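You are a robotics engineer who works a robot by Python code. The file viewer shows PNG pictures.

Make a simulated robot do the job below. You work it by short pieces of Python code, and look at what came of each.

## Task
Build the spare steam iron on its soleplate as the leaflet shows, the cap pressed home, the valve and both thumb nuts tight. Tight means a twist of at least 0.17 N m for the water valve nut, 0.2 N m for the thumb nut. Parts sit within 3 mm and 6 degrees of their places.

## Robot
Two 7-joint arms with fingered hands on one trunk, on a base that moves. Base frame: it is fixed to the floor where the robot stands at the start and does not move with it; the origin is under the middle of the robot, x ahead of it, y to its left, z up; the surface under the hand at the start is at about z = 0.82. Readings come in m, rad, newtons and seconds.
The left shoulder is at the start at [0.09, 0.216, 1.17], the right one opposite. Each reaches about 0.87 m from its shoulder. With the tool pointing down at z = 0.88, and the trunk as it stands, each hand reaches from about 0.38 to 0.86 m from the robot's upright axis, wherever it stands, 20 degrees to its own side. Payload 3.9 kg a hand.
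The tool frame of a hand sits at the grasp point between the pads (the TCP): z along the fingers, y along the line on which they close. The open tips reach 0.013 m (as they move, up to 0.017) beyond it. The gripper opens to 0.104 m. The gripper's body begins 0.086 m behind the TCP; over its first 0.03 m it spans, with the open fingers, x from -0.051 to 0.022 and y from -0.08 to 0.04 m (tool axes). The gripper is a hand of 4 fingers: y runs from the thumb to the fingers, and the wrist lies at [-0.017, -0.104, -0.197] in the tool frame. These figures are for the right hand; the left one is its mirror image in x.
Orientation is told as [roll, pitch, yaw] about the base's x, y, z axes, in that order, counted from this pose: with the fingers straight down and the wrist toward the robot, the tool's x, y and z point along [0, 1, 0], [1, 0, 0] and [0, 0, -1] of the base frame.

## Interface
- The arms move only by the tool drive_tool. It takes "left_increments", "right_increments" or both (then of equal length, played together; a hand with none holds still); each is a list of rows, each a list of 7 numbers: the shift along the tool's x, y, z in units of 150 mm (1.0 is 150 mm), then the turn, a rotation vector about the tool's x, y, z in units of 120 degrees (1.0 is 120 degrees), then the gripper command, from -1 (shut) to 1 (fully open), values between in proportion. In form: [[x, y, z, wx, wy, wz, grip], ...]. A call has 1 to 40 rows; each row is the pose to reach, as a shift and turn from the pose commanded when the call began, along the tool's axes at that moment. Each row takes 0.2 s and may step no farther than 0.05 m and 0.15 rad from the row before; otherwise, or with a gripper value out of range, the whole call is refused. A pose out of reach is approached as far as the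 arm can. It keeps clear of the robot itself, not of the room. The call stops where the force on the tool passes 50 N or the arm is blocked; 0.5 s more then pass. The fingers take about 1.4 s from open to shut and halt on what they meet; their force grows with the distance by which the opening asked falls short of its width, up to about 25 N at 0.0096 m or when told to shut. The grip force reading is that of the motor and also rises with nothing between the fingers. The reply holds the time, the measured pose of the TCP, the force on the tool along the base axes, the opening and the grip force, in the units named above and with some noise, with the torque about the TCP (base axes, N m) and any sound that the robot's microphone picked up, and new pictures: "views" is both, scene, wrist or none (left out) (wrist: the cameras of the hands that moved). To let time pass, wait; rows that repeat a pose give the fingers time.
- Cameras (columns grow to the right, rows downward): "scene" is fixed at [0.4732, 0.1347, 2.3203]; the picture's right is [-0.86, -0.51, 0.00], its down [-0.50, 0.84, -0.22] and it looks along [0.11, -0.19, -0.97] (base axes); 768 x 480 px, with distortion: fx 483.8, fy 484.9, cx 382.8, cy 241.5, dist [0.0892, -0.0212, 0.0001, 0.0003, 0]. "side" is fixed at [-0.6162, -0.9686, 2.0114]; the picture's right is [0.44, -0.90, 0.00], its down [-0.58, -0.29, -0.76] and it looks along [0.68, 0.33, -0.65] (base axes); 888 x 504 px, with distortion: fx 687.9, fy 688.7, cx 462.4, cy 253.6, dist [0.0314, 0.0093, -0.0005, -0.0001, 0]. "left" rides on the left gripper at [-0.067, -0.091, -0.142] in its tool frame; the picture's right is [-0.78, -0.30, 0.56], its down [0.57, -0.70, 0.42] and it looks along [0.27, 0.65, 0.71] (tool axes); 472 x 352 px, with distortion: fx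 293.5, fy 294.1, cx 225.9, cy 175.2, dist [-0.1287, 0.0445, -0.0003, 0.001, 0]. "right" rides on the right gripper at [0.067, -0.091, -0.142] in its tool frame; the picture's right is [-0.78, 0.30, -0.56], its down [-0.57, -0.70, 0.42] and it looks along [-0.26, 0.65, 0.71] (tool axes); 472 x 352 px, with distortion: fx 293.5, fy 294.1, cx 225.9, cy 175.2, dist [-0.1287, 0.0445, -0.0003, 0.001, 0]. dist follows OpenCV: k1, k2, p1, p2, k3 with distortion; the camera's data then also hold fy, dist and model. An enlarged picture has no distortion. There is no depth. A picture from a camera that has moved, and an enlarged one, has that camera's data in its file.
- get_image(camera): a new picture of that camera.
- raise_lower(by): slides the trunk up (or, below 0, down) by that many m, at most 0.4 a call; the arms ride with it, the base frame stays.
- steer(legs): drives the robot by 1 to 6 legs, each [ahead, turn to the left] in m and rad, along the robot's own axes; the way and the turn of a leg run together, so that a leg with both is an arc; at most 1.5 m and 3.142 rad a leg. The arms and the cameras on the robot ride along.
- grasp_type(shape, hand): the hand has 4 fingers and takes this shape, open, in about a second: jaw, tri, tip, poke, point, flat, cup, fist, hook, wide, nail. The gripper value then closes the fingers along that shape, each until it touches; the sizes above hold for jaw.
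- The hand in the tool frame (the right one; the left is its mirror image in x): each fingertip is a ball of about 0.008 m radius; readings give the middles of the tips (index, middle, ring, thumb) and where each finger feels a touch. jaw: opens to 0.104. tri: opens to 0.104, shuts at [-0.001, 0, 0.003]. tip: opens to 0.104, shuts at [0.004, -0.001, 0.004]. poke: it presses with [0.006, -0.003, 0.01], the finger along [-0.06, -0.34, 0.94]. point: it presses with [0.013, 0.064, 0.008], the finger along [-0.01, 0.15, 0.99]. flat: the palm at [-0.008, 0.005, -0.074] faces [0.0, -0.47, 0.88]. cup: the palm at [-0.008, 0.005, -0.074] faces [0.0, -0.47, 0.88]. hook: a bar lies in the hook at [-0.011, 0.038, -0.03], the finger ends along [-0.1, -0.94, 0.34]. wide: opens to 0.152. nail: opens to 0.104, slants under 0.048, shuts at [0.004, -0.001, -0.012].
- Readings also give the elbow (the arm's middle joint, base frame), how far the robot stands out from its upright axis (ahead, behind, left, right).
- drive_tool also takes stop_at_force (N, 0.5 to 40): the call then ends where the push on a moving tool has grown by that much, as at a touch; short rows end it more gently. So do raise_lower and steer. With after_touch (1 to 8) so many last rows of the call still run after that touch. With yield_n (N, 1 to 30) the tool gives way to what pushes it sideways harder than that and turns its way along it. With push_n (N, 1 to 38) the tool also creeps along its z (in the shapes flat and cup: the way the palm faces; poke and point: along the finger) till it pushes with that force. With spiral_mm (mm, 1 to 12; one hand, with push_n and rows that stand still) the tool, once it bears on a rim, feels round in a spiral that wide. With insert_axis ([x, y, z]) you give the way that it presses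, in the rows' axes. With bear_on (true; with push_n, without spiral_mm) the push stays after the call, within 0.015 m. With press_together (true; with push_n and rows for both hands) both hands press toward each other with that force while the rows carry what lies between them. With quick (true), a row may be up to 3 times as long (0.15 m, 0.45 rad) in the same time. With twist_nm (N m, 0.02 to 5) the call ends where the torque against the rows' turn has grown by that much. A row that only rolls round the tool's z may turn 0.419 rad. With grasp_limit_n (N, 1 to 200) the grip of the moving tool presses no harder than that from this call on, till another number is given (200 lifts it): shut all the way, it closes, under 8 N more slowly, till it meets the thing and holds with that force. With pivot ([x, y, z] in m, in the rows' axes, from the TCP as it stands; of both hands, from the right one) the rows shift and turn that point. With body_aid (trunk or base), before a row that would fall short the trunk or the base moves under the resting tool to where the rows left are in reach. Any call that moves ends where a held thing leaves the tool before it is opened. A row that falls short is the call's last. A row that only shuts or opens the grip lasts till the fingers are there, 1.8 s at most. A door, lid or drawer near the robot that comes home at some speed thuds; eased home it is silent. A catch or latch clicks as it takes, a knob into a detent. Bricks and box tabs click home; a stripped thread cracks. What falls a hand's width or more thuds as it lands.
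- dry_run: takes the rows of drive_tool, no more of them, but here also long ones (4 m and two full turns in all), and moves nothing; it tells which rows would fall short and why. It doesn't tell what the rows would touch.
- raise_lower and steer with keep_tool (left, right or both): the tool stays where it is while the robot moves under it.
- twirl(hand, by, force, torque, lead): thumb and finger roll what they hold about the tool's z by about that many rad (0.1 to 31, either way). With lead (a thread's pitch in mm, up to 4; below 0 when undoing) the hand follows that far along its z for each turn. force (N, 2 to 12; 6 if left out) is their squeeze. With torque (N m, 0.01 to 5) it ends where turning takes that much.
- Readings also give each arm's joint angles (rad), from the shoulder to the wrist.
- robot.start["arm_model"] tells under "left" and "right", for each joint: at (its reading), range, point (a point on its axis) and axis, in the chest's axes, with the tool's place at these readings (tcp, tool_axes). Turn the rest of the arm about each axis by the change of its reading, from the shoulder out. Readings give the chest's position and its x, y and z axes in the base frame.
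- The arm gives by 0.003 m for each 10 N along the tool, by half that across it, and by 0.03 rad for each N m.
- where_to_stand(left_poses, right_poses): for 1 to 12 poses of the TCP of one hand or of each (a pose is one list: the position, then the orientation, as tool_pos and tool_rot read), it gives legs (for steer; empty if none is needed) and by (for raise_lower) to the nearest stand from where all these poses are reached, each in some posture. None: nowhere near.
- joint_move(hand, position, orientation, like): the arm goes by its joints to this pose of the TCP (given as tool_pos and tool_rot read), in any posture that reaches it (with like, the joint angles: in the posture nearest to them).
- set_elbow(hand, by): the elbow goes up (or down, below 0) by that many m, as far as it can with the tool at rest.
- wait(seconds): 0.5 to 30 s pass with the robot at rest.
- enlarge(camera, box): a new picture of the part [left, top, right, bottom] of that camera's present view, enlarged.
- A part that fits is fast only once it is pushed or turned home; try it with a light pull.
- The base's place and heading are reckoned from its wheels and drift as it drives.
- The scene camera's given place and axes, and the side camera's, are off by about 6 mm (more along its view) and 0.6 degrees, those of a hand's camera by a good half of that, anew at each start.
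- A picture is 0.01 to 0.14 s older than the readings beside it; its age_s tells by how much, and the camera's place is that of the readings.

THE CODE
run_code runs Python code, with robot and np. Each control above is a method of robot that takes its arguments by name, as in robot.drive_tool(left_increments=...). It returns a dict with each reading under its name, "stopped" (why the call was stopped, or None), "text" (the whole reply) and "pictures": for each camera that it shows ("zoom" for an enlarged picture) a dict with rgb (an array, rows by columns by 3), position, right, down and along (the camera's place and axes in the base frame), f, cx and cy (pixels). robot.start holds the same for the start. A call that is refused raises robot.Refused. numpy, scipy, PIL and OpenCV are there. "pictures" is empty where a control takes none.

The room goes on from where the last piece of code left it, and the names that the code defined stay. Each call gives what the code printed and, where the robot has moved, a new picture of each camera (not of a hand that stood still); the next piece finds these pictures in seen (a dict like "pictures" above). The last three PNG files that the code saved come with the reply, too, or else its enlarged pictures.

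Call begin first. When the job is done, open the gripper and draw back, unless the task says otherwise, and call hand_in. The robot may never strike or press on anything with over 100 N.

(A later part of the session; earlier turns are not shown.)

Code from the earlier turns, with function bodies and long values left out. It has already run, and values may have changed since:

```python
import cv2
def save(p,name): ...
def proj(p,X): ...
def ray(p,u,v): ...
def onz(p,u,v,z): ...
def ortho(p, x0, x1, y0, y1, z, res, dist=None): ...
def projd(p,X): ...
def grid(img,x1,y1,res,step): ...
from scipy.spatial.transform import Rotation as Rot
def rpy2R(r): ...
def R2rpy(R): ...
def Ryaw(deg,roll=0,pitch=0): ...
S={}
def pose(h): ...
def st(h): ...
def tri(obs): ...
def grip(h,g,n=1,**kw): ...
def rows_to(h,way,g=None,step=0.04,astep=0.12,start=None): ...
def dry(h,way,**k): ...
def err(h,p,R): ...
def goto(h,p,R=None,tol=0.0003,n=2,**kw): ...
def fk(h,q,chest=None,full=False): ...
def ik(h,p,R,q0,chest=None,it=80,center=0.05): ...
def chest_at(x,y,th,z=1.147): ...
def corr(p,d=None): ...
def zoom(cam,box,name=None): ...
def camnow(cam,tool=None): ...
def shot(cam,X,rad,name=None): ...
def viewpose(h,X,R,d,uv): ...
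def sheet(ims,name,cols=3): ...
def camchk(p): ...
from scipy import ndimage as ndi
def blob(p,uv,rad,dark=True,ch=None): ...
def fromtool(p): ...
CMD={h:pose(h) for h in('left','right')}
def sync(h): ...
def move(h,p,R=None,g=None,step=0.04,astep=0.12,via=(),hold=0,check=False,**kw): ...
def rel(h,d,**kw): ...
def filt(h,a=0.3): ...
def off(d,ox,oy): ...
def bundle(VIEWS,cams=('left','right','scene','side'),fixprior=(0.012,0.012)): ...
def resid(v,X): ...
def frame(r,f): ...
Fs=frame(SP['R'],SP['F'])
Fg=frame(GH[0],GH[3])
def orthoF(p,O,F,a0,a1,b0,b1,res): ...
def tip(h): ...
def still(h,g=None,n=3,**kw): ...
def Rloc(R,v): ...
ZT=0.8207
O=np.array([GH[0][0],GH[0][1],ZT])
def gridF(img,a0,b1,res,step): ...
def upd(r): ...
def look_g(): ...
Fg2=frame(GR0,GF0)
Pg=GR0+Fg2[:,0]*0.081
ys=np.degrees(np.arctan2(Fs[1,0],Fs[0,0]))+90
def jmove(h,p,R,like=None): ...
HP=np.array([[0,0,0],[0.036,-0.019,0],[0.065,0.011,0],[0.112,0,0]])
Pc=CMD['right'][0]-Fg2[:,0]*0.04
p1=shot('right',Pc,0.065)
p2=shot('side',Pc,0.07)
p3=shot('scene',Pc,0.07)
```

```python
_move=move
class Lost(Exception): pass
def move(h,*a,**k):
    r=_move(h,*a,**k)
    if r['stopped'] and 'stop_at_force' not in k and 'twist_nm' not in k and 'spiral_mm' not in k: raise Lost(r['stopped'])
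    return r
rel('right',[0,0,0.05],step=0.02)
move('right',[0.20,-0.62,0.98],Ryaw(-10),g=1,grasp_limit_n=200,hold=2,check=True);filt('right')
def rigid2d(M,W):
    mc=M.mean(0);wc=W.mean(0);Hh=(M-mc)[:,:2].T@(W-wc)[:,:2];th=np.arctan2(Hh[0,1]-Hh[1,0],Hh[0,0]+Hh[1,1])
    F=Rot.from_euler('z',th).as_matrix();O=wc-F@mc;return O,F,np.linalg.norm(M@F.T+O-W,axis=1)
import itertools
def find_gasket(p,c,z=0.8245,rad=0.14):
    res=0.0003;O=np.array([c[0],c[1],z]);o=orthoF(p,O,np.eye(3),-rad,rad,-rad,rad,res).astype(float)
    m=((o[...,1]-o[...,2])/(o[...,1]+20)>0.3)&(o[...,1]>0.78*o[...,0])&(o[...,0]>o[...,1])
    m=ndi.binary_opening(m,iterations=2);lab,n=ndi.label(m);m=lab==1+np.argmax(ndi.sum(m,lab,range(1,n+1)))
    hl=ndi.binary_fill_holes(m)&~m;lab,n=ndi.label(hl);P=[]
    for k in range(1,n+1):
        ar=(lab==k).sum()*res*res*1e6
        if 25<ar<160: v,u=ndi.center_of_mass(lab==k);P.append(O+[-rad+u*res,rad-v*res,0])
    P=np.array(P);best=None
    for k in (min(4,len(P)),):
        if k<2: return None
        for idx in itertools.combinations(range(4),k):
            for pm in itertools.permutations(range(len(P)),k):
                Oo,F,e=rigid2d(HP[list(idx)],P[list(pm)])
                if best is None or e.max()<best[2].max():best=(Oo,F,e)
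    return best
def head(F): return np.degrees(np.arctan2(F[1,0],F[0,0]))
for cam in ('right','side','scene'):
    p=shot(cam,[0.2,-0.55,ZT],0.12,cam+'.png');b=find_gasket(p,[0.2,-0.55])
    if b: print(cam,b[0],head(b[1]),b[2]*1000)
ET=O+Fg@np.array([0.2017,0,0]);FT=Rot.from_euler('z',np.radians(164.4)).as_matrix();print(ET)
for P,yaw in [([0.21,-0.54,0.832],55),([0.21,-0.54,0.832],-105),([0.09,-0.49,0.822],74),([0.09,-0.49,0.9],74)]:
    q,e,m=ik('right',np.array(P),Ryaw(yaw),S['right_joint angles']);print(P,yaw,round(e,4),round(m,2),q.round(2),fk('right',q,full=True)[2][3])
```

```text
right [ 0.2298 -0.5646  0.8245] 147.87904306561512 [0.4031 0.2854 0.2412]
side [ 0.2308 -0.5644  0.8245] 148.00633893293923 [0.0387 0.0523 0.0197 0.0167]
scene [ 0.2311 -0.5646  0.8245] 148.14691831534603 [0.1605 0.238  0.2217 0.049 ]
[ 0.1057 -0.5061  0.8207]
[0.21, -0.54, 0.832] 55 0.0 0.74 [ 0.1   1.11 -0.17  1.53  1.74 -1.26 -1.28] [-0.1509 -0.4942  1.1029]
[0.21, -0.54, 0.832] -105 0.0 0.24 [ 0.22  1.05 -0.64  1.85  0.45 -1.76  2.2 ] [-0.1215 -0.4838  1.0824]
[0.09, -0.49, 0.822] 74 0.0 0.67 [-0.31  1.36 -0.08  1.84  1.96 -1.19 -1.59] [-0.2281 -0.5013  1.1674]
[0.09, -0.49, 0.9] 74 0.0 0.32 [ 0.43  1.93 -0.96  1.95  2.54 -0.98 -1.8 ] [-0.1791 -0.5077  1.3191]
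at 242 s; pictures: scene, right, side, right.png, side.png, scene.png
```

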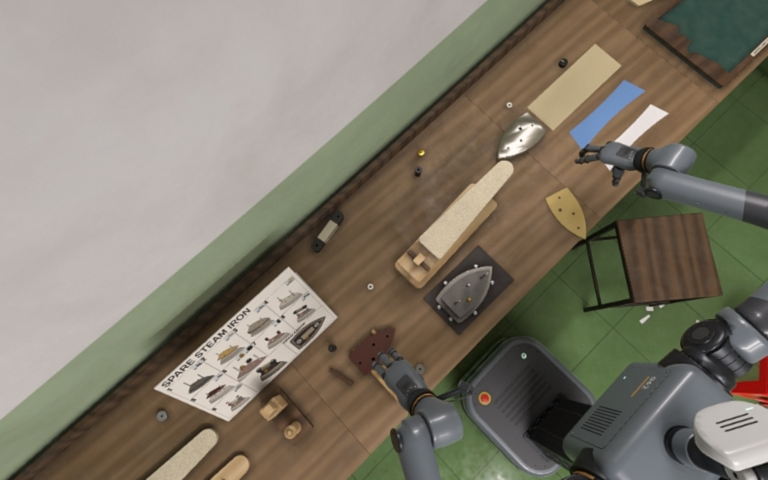

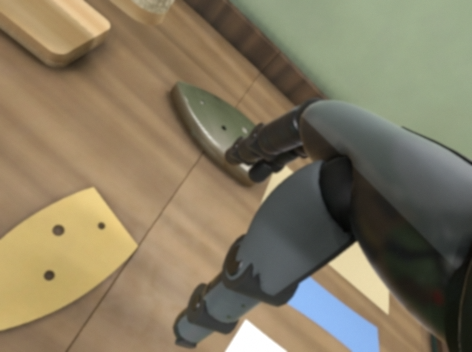

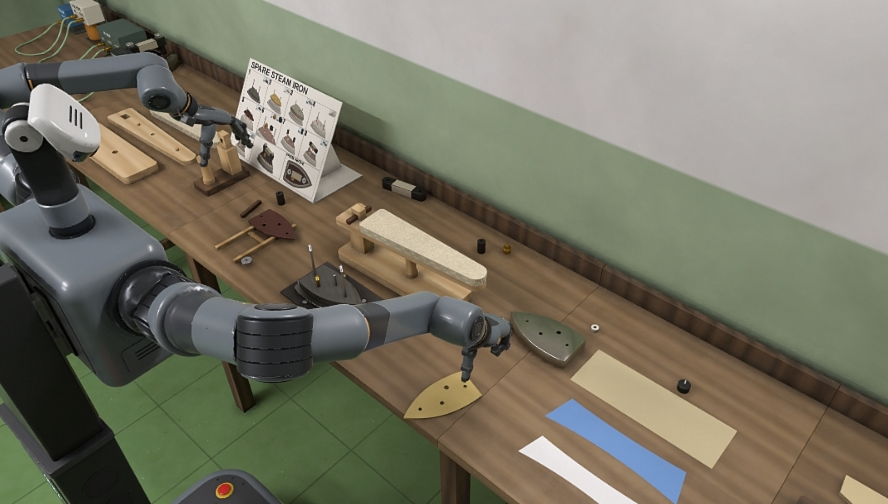

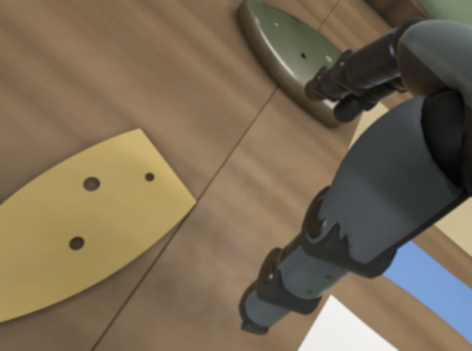

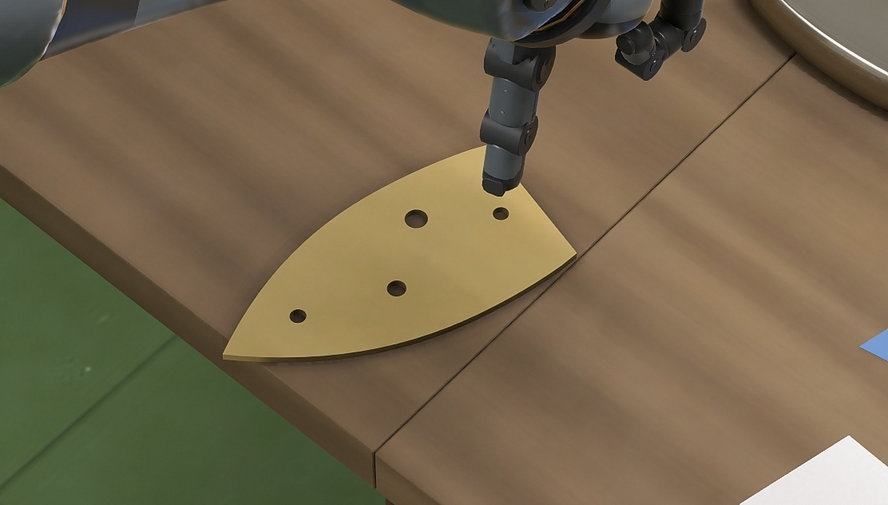

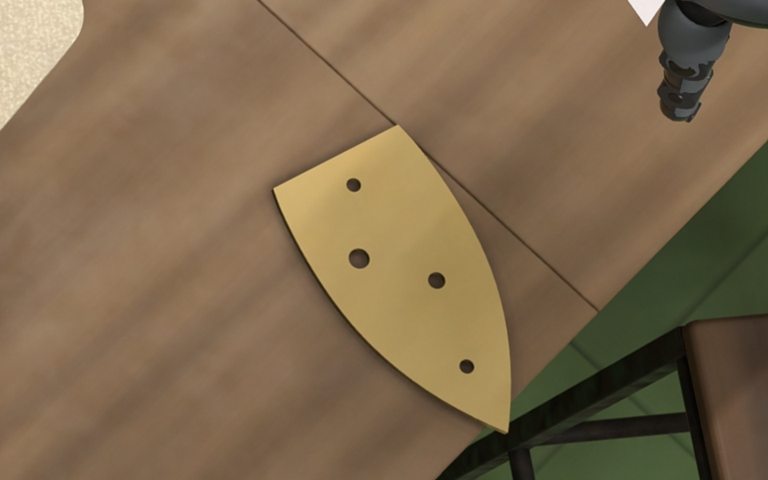

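```python
Og=np.array([0.2308,-0.5645,0.8245]);Fg3=Rot.from_euler('z',148,degrees=True).as_matrix()
P=Og+Fg3[:,0]*0.033;P[2]=0.845
R=Rloc(Ryaw(58),[-0.02,0,0])
move('right',P,R,via=[(P+[0,0,0.08],R)],hold=2,check=True);filt('right')
move('right',P-[0,0,0.018],step=0.002,stop_at_force=2.5);st('right');tip('right')
still('right',n=3,push_n=2.5)
still('right',g=-1,n=8,push_n=2.5,grasp_limit_n=3);st('right');tip('right')
p=CMD['right'][0].copy()
move('right',p+[0.005,0.015,0],Rloc(Ryaw(-22),[-0.02,0,0]),astep=0.06,push_n=2.5);st('right');tip('right')
p=shot('side',[0.2,-0.53,ZT],0.12,'a.png');print(find_gasket(p,[0.2,-0.53]))
```

```text
STOPPED stopped in row 9 (right hand): the force on the tool changed by as much as was asked; the commanded pose now lies on the row's line, as far along as the tool got
right pos [ 0.2035 -0.5459  0.831 ] rpy [-0.17 -1.32 57.81] F [0.3, 0.6, 2.3] T [-0.03, 0.02, 0.01] w 0.1034 gf 0.0 stop stopped in row 9 (right hand): the force on the tool changed by as much as was asked; the commanded pose now lies on the row's line, as far along as the tool got
 tips [[0.0121, 0.0583, 0.0023], [-0.0117, 0.0598, 0.0043], [-0.0297, -0.0063, -0.054], [0.0008, -0.0607, 0.0008]] touch [None, [-0.0103, 0.0636, 0.0125], None, None]
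right pos [ 0.2022 -0.5467  0.8335] rpy [-0.17 -1.2  57.81] F [-0.2, -0.5, 3.3] T [-0.02, 0.01, 0.02] w 0.0784 gf 2.8 stop None
 tips [[0.011, 0.0481, 0.0047], [-0.0107, 0.0467, 0.0032], [-0.03, -0.0069, -0.0593], [0.0005, -0.048, 0.0036]] touch [[0.0111, 0.0443, 0.0107], [-0.0103, 0.0439, 0.0097], None, [-0.0001, -0.043, 0.0082]]
right pos [ 0.2066 -0.5315  0.8345] rpy [  0.    -0.97 -22.  ] F [0.4, -0.7, 3.8] T [0.08, 0.14, 0.03] w 0.069 gf 2.5 stop None
 tips [[0.012, 0.0442, 0.0038], [-0.0111, 0.0439, 0.0044], [-0.0304, -0.0057, -0.0605], [0.0003, -0.042, 0.0025]] touch [None, [-0.0154, 0.0441, 0.0114], None, [-0.0026, -0.0425, 0.0101]]
None
at 256 s; pictures: scene, right, side, a.png
```

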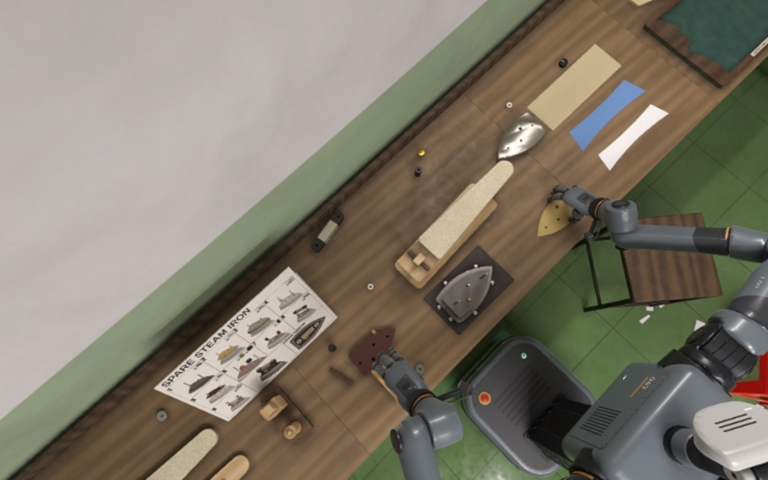

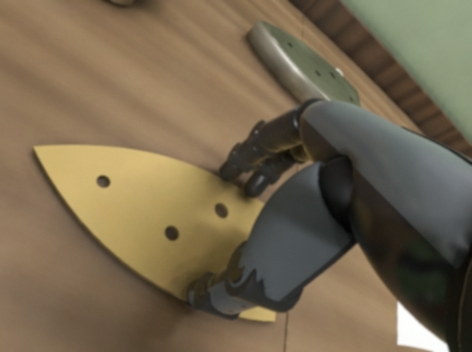

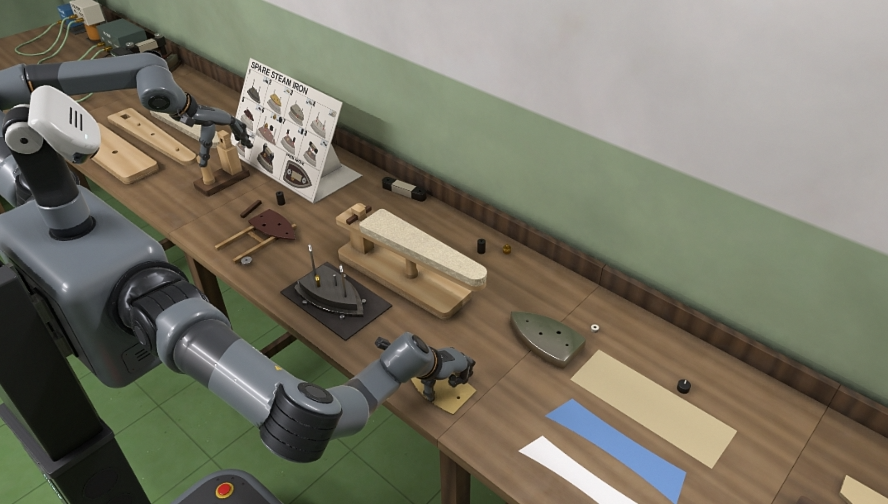

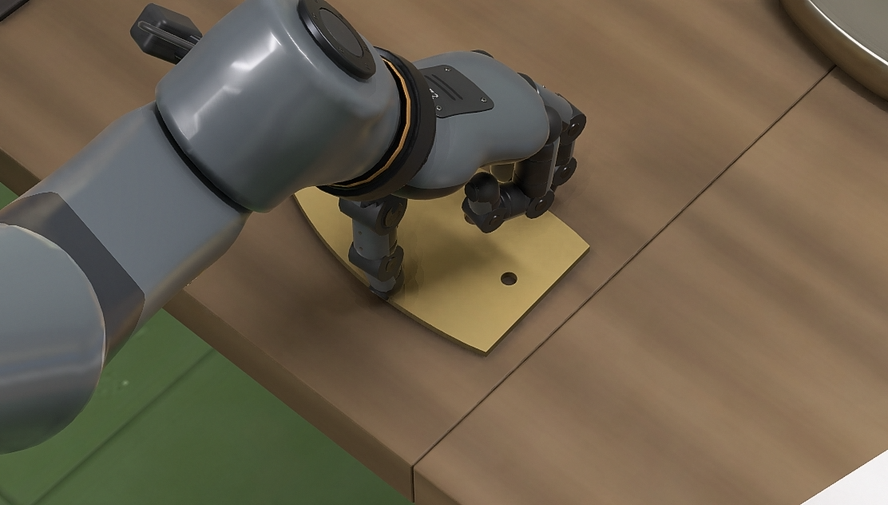

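```python
still('right',g=1,n=2);rel('right',[0,0,0.006],step=0.003,hold=2)
p=shot('right',CMD['right'][0]+[0.01,0.03,-0.01],0.09);b=find_gasket(p,[0.2,-0.52]);print(b,head(b[1]))
Og,Fg3=b[0],b[1]
P=Og+Fg3[:,0]*0.033;P[2]=0.840;y0=head(Fg3)-90
move('right',P,Rloc(Ryaw(y0),[-0.02,0,0]),hold=1)
move('right',P-[0,0,0.012],step=0.002,stop_at_force=2.5)
still('right',n=3,push_n=2.5)
still('right',g=0.56,n=5,push_n=2.5,grasp_limit_n=3);st('right');tip('right')
p=CMD['right'][0].copy()
move('right',p+[0.0,0.015,0],Rloc(Ryaw(-107),[-0.02,0,0]),astep=0.06,push_n=2.5);st('right');tip('right')
still('right',g=1,n=2);rel('right',[0,0,0.03],step=0.006,hold=2)
p=shot('right',CMD['right'][0]+[0.03,-0.01,-0.04],0.09,'a.png');b=find_gasket(p,[0.2,-0.52]);print(b,head(b[1]))
```

```text
(array([ 0.1753, -0.5586,  0.8245]), array([[ 0.2954, -0.9554,  0.    ],
       [ 0.9554,  0.2954,  0.    ],
       [ 0.    ,  0.    ,  1.    ]]), array([0.0002, 0.0001, 0.0003])) 72.82116218399824
STOPPED stopped in row 7 (right hand): the force on the tool changed by as much as was asked; the commanded pose now lies on the row's line, as far along as the tool got
right pos [ 0.1858 -0.5259  0.8324] rpy [ -0.17  -1.09 -17.13] F [-0.7, -0.7, 3.7] T [-0.03, -0.01, -0.03] w 0.0819 gf 2.4 stop None
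 tips [[0.0108, 0.048, 0.0037], [-0.0115, 0.0465, 0.0043], [-0.0301, -0.0057, -0.0584], [-0.0005, -0.0514, 0.0024]] touch [[0.0109, 0.0425, 0.009], [-0.0096, 0.0465, 0.0109], None, [0.0015, -0.0491, 0.0074]]
right pos [ 0.1866 -0.5128  0.8343] rpy [  -0.06   -1.38 -106.86] F [1.2, -0.6, 3.2] T [-0.09, 0.06, 0.02] w 0.081 gf 3.0 stop None
 tips [[0.0115, 0.0456, 0.004], [-0.0107, 0.0484, 0.0044], [-0.0304, -0.0072, -0.0559], [-0.0004, -0.0497, 0.003]] touch [[0.0109, 0.0425, 0.0112], [-0.0104, 0.0466, 0.0115], None, [-0.0003, -0.0441, 0.0085]]
(array([ 0.1501, -0.5055,  0.8245]), array([[ 0.9856,  0.1692,  0.    ],
       [-0.1692,  0.9856, -0.    ],
       [-0.    ,  0.    ,  1.    ]]), array([0.0005, 0.0002, 0.0003])) -9.739280806418586
at 272 s; pictures: scene, right, side, a.png
```

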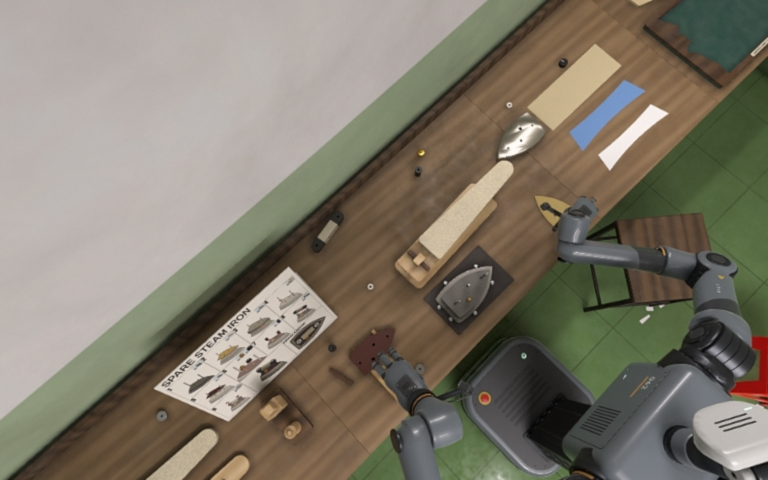

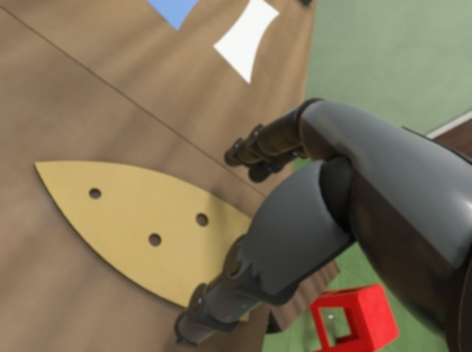

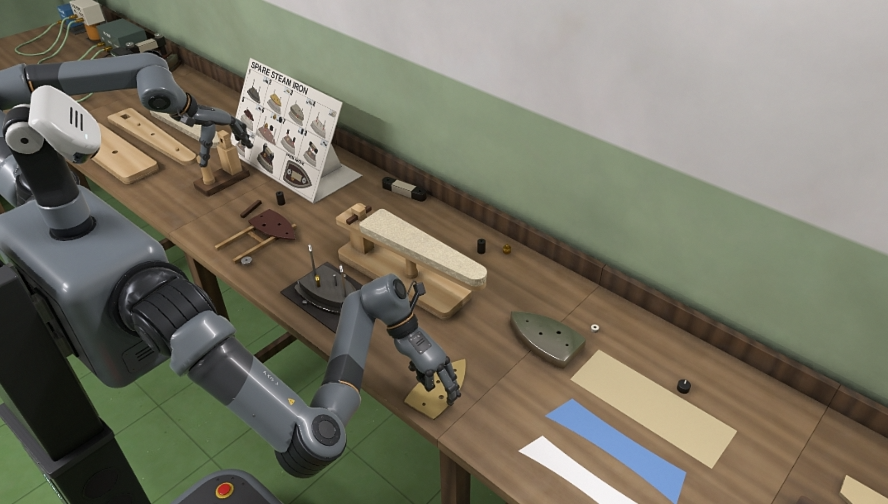

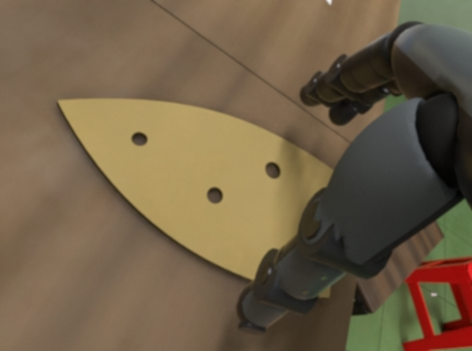

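```python
Og,Fg3=b[0],b[1]
P=Og+Fg3[:,0]*0.080;P[2]=0.842;y0=head(Fg3)-90
move('right',P,Rloc(Ryaw(y0+5),[-0.02,0,0]),g=0.8,hold=1,step=0.02)
move('right',P-[0,0,0.014],step=0.002,stop_at_force=2.5)
still('right',n=3,push_n=2)
still('right',g=0.33,n=5,push_n=2,grasp_limit_n=2);st('right');tip('right')
p=CMD['right'][0].copy()
move('right',p+FT[:,0]*0.07,Rloc(Ryaw(y0+5-6),[-0.02,0,0]),step=0.004,push_n=2);st('right');tip('right')
def gstat(cams=('side','right')):
    out=[]
    for cam in cams:
        p=shot(cam,[0.13,-0.5,ZT],0.11,cam+'.png');b=find_gasket(p,[0.14,-0.5])
        if b: print(cam,b[0],head(b[1]),b[2]*1000,'rear hole beyond edge',(b[0]-ET)@FT[:,0]);out.append(b)
    return out
gstat()
```

```text
STOPPED stopped in row 7 (right hand): the force on the tool changed by as much as was asked; the commanded pose now lies on the row's line, as far along as the tool got
right pos [ 0.2291 -0.5176  0.8327] rpy [  0.34  -0.63 -94.77] F [-0.1, -0.1, 4.3] T [0.0, 0.04, 0.05] w 0.0756 gf 2.4 stop None
 tips [[0.0112, 0.0443, 0.0035], [-0.0111, 0.0449, 0.0043], [-0.0303, -0.0073, -0.0565], [0.0006, -0.0443, 0.0033]] touch [None, [-0.013, 0.0445, 0.012], None, [0.0006, -0.045, 0.0099]]
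right pos [ 0.1618 -0.4998  0.8346] rpy [  -0.11   -1.43 -100.55] F [1.0, 1.2, 3.0] T [-0.06, 0.08, 0.02] w 0.0728 gf 2.5 stop None
 tips [[0.0112, 0.0443, 0.0035], [-0.0107, 0.0438, 0.0032], [-0.0303, -0.0073, -0.0565], [-0.0004, -0.0427, 0.0033]] touch [None, [-0.0111, 0.0428, 0.0108], None, [-0.0021, -0.0378, 0.0091]]
side [ 0.1172 -0.5095  0.8245] 169.46664385216982 [0.2062 0.2062] rear hole beyond edge -0.012000173131217097
at 282 s; pictures: scene, right, side, side.png, right.png
```

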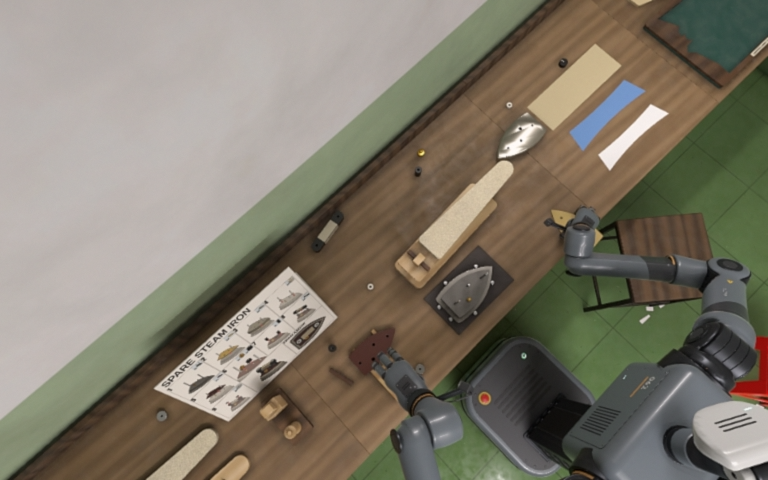

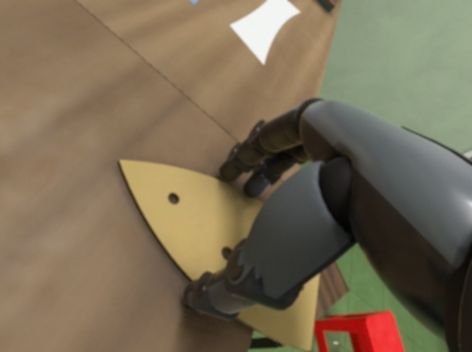

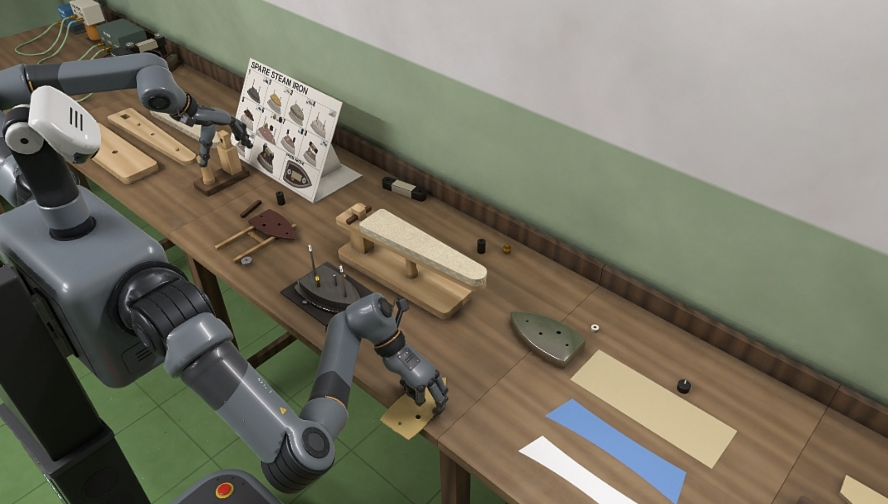

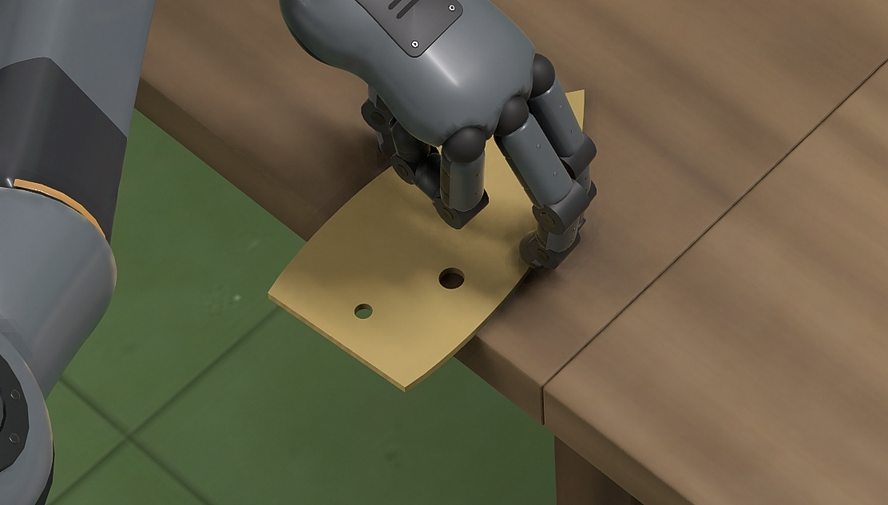

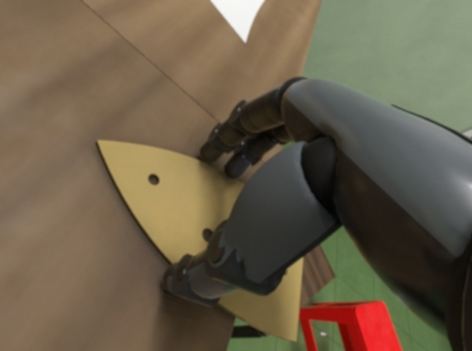

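```python
p=CMD['right'][0].copy()
move('right',p+FT[:,0]*0.0185,Rloc(Ryaw(-106),[-0.02,0,0]),step=0.002,push_n=2);st('right');tip('right')
still('right',g=0.8,n=3);rel('right',[0,0,0.03],step=0.006)
move('right',[0.17,-0.56,0.96],Ryaw(-10),g=1,grasp_limit_n=200,hold=2,check=True);filt('right');print(S['right_elbow'],S['right_joint angles'])
out=gstat(('side','right','scene'))
```

```text
right pos [ 0.1433 -0.4957  0.8339] rpy [   0.17   -1.15 -106.17] F [0.2, -0.3, 2.2] T [0.01, 0.04, 0.02] w 0.0693 gf 0.7 stop None
 tips [[0.011, 0.0426, 0.0045], [-0.0102, 0.0433, 0.0043], [-0.0303, -0.0073, -0.0565], [-0.0005, -0.0421, 0.003]] touch [None, [-0.0128, 0.042, 0.0121], None, [-0.0005, -0.0382, 0.0098]]
[-0.272, -0.4894, 1.2293] [-0.803, 1.47, 0.476, 2.166, 1.196, -0.716, 0.367]
side [ 0.0707 -0.4725  0.8245] -17.32876401574354 [0.0733 0.0382 0.0605 0.0257] rear hole beyond edge 0.04276920277995022
right [ 0.0699 -0.4727  0.8245] -16.785336917201807 [0.3429 0.241  0.1073] rear hole beyond edge 0.04354696955402365
scene [ 0.0707 -0.4731  0.8245] -17.26299395636657 [0.2103 0.2978 0.0412 0.2057] rear hole beyond edge 0.04261450114716917
at 290 s; pictures: scene, right, side, side.png, right.png, scene.png
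```

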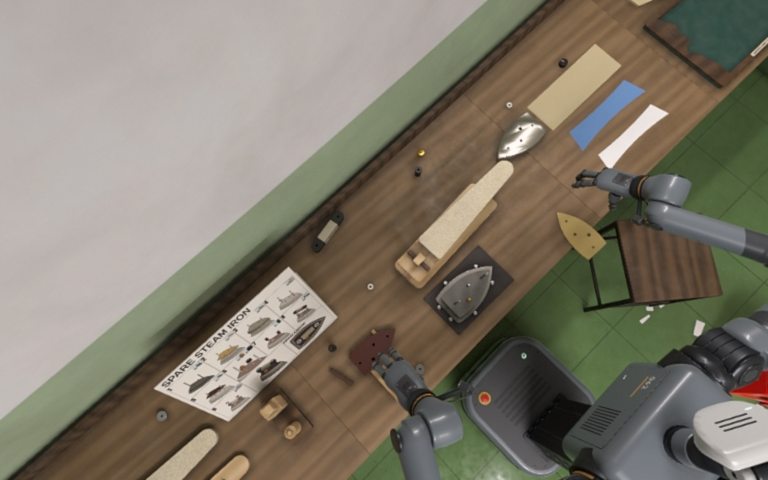

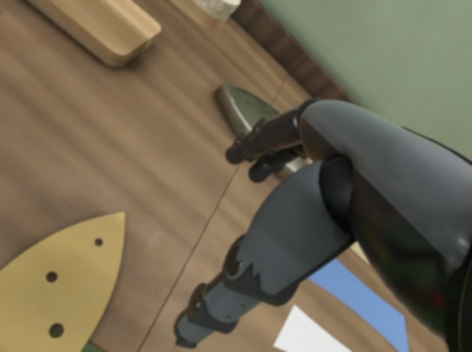

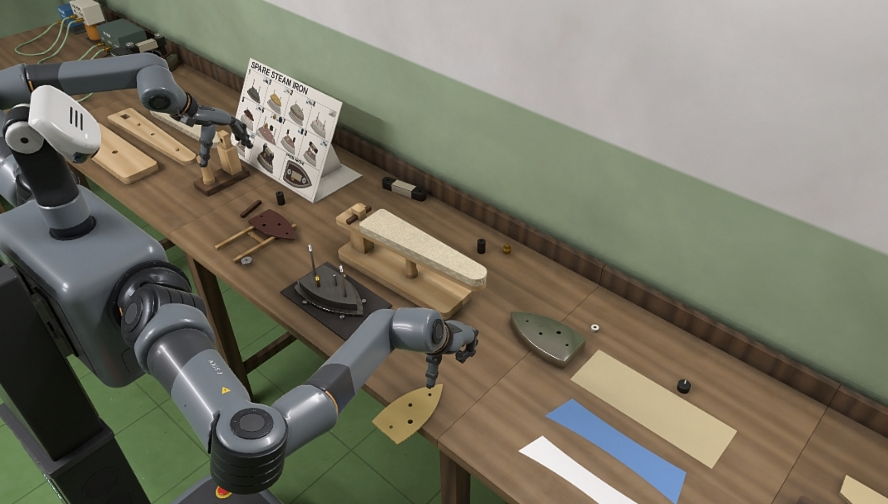

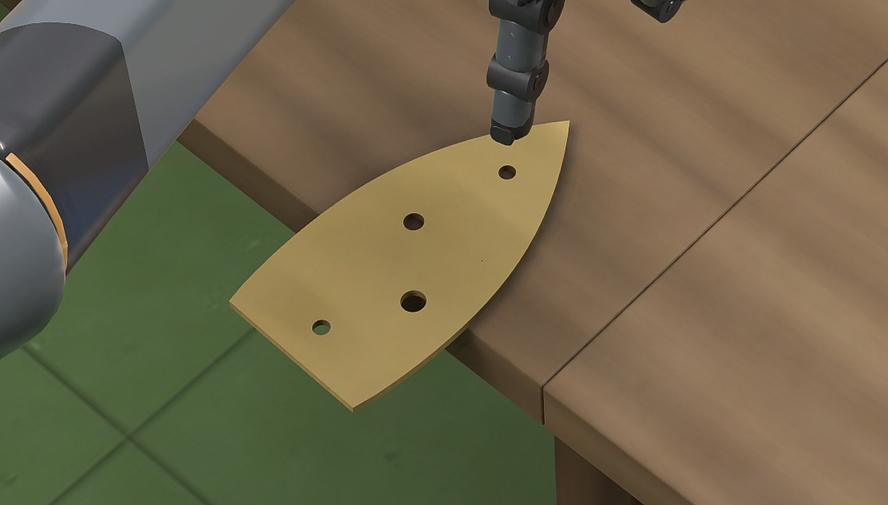

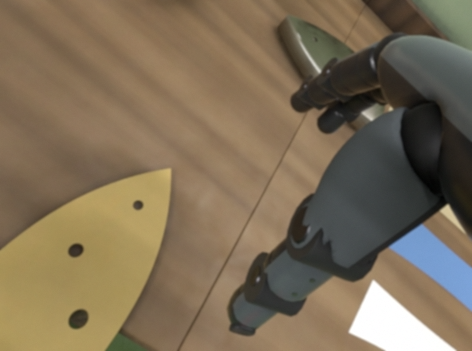

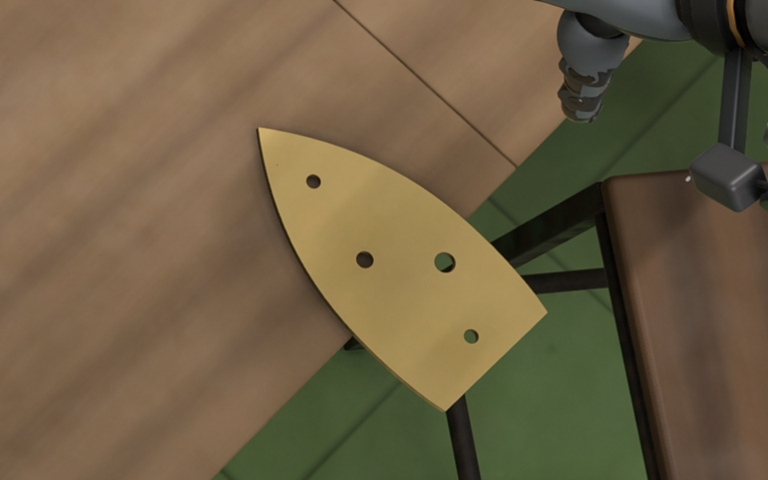

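```python
Og=np.array([0.0707,-0.4728,0.8245]);Fg3=Rot.from_euler('z',-17.3,degrees=True).as_matrix()
Rg=Rloc(Ryaw(72.7),[0,np.radians(10),0]);print(Rg[:,2]@Fg3[:,0])
Pg=Og+Fg3[:,0]*0.020;Pg[2]=0.8228
move('right',Pg+[0,0,0.03],Rg,via=[(Pg+[0.02,-0.02,0.10],Rg)],hold=2,check=True);filt('right');st('right');print(S['right_joint angles'],S['right_elbow'])
move('right',Pg,Rg,step=0.003,stop_at_force=2.5);st('right');tip('right')
if not S['stopped']:
    still('right',g=0.85,n=3)
    r=still('right',g=-1,n=8,grasp_limit_n=6);st('right');tip('right')
    r=still('right',g=-1,n=8,grasp_limit_n=12);st('right');tip('right')
sheet([shot('right',Pg+Fg3[:,0]*0.02,0.09),shot('side',Pg,0.07)],'a.png',2)
```

```text
-0.1736481776669303
right pos [ 0.0923 -0.4776  0.8514] rpy [10.26 -0.06 72.59] F [0.6, -0.4, 0.4] T [-0.01, 0.01, 0.0] w 0.1009 gf 0.1 stop None
[-0.202, 1.377, -0.099, 1.841, 1.993, -1.361, -1.389] [-0.2121, -0.5077, 1.1641]
right pos [ 0.0908 -0.4785  0.8232] rpy [10.14 -0.17 72.48] F [-0.1, 0.5, -0.5] T [0.01, 0.03, 0.0] w 0.1009 gf 0.1 stop None
 tips [[0.012, 0.0593, 0.002], [-0.0106, 0.0604, 0.0038], [-0.0301, -0.0061, -0.0545], [0.0011, -0.0598, 0.0004]] touch None
right pos [ 0.0908 -0.4785  0.8233] rpy [10.14 -0.06 72.48] F [0.2, 0.0, -0.6] T [-0.01, 0.03, -0.01] w 0.0867 gf 5.8 stop None
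 tips [[0.0119, 0.0519, 0.0053], [-0.0114, 0.0464, 0.0036], [-0.0305, -0.0044, -0.0628], [-0.0005, -0.0488, 0.0039]] touch [[0.0103, 0.045, -0.0035], [-0.0105, 0.0444, -0.0041], None, [-0.0005, -0.0429, -0.0014]]
right pos [ 0.0908 -0.4785  0.8233] rpy [10.14 -0.06 72.48] F [0.0, 0.5, -0.1] T [0.02, 0.0, 0.01] w 0.0778 gf 11.6 stop None
 tips [[0.0106, 0.0497, 0.0043], [-0.0109, 0.0429, 0.0044], [-0.0298, -0.0043, -0.0653], [-0.0009, -0.0469, 0.0025]] touch [[0.0113, 0.0451, -0.0034], [-0.0098, 0.0457, -0.0084], None, [-0.001, -0.0409, -0.002]]
at 301 s; pictures: scene, right, side, a.png
```

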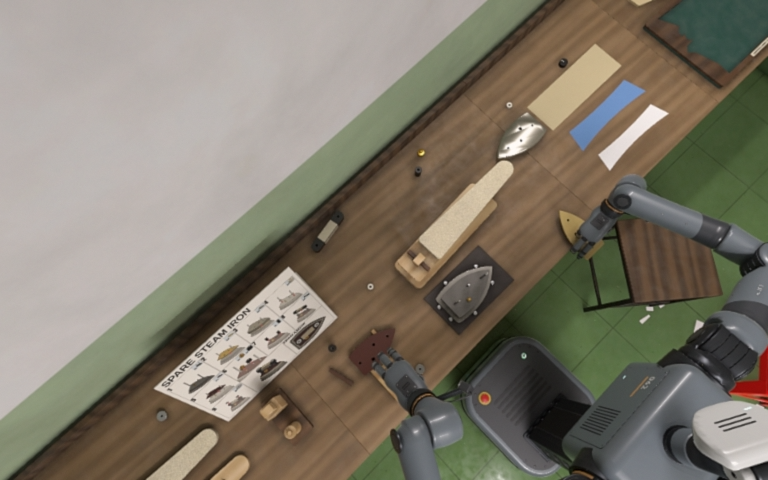

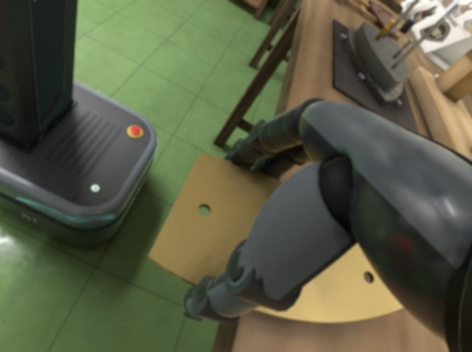

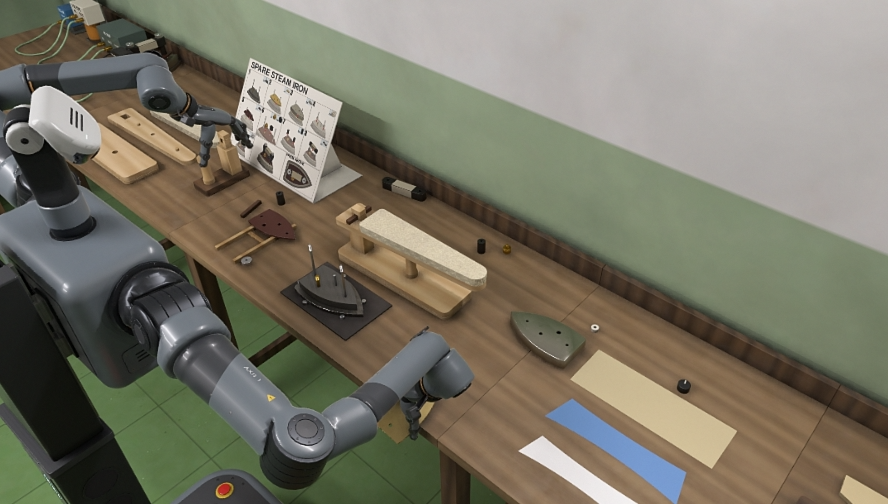

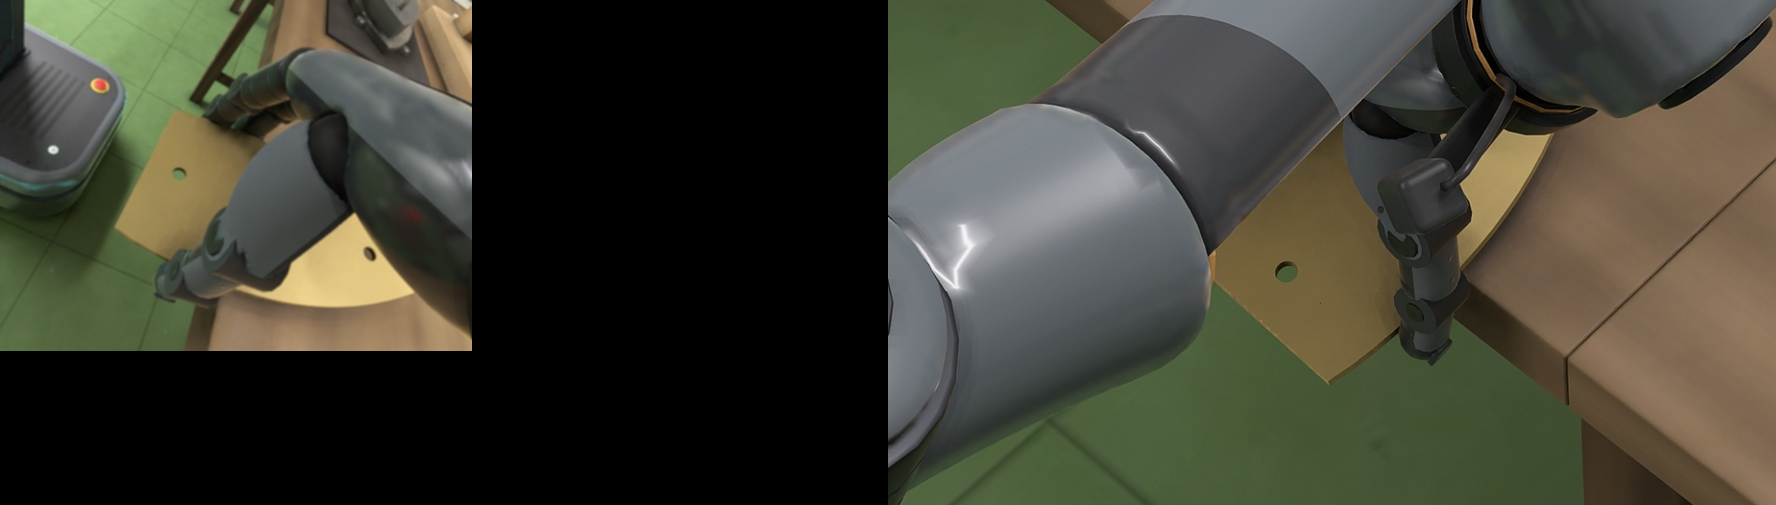

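```python
upd(robot.wait(seconds=1.0));st('right');tip('right')
p1=shot('right',Pg+Fg3[:,0]*0.02,0.09)
rel('right',[0,0,0.008],step=0.002,hold=4);st('right');tip('right')
p2=shot('right',Pg+Fg3[:,0]*0.02+[0,0,0.008],0.09)
sheet([p1,p2],'a.png',2)
```

```text
right pos [ 0.0908 -0.4785  0.8233] rpy [10.14 -0.06 72.48] F [0.6, 0.5, 0.7] T [-0.01, 0.01, 0.02] w 0.0778 gf 11.8 stop None
 tips [[0.0106, 0.0497, 0.0043], [-0.0109, 0.0429, 0.0044], [-0.0298, -0.0043, -0.0653], [-0.0009, -0.0469, 0.0025]] touch [[0.0107, 0.0453, -0.0025], [-0.0096, 0.0462, -0.0096], None, [-0.0011, -0.041, -0.0012]]
right pos [ 0.0901 -0.4789  0.8313] rpy [10.14 -0.06 72.48] F [-0.2, 0.4, 0.1] T [-0.03, 0.0, 0.01] w 0.0788 gf 12.3 stop None
 tips [[0.0106, 0.0497, 0.0043], [-0.0112, 0.042, 0.0034], [-0.0298, -0.0043, -0.0653], [0.0003, -0.047, 0.0028]] touch [[0.0112, 0.0448, -0.0024], [-0.0097, 0.0459, -0.0088], None, [-0.0008, -0.041, -0.0015]]
at 304 s; pictures: scene, right, side, a.png
```

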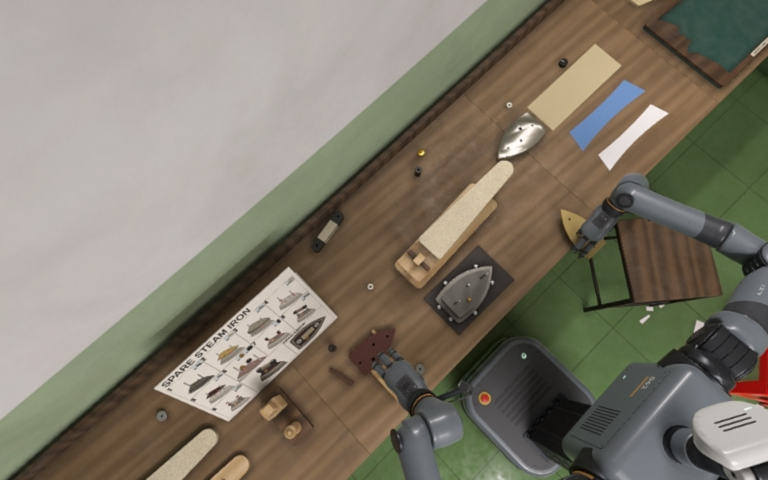

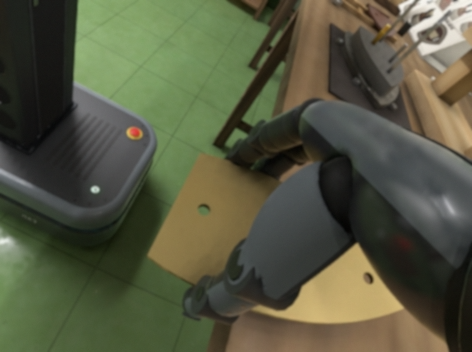

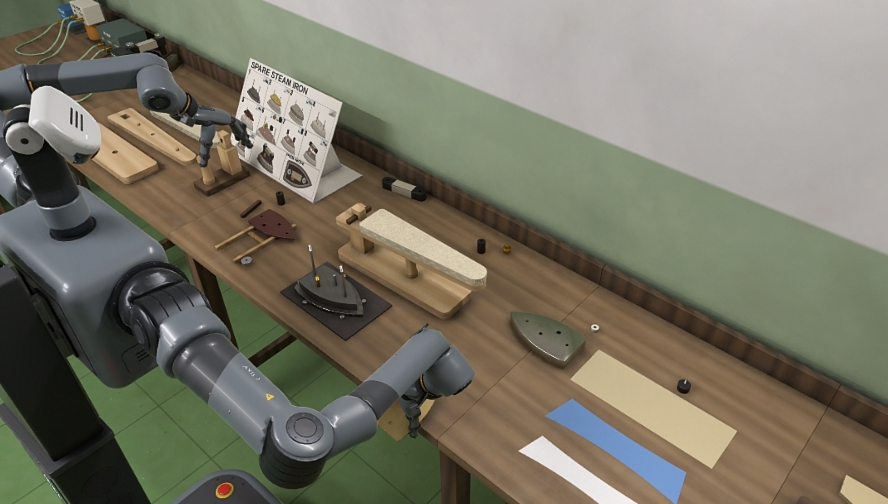

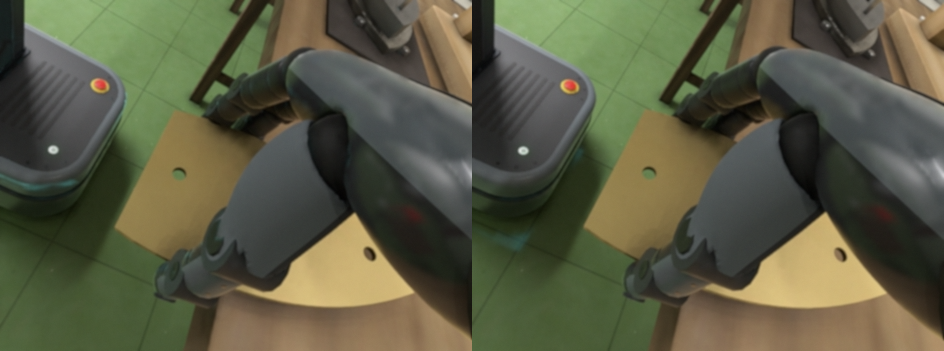

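```python
rel('right',[0,0,0.025],step=0.005)
move('right',[0.21,-0.47,0.865],step=0.012)
Rs=Rloc(Ryaw(ys),[0,np.radians(10),0])
move('right',[0.24,-0.42,0.875],Rs,step=0.012,astep=0.07,hold=3,check=True);filt('right');st('right');tip('right')
Pc=CMD['right'][0]+Fs[:,0]*0.04
p1=shot('right',Pc-Fs[:,0]*0.015,0.075);p2=shot('side',Pc,0.07);p3=shot('scene',Pc,0.07)
save(cv2.resize(p1['rgb'],None,fx=2,fy=2,interpolation=cv2.INTER_CUBIC),'a.png');save(p2,'b.png');save(p3,'c.png')
```

```text
right pos [ 0.2408 -0.4184  0.8755] rpy [ 10.2    0.   -15.47] F [0.7, 0.0, -0.9] T [0.0, 0.02, 0.05] w 0.0794 gf 11.5 stop None
 tips [[0.0106, 0.0497, 0.0043], [-0.0112, 0.042, 0.0034], [-0.0298, -0.0043, -0.0653], [0.0005, -0.0468, 0.0023]] touch [[0.0108, 0.0455, -0.0011], [-0.0095, 0.0464, -0.0089], None, [-0.0007, -0.0407, -0.0014]]
at 314 s; pictures: scene, right, side, a.png, b.png, c.png
```

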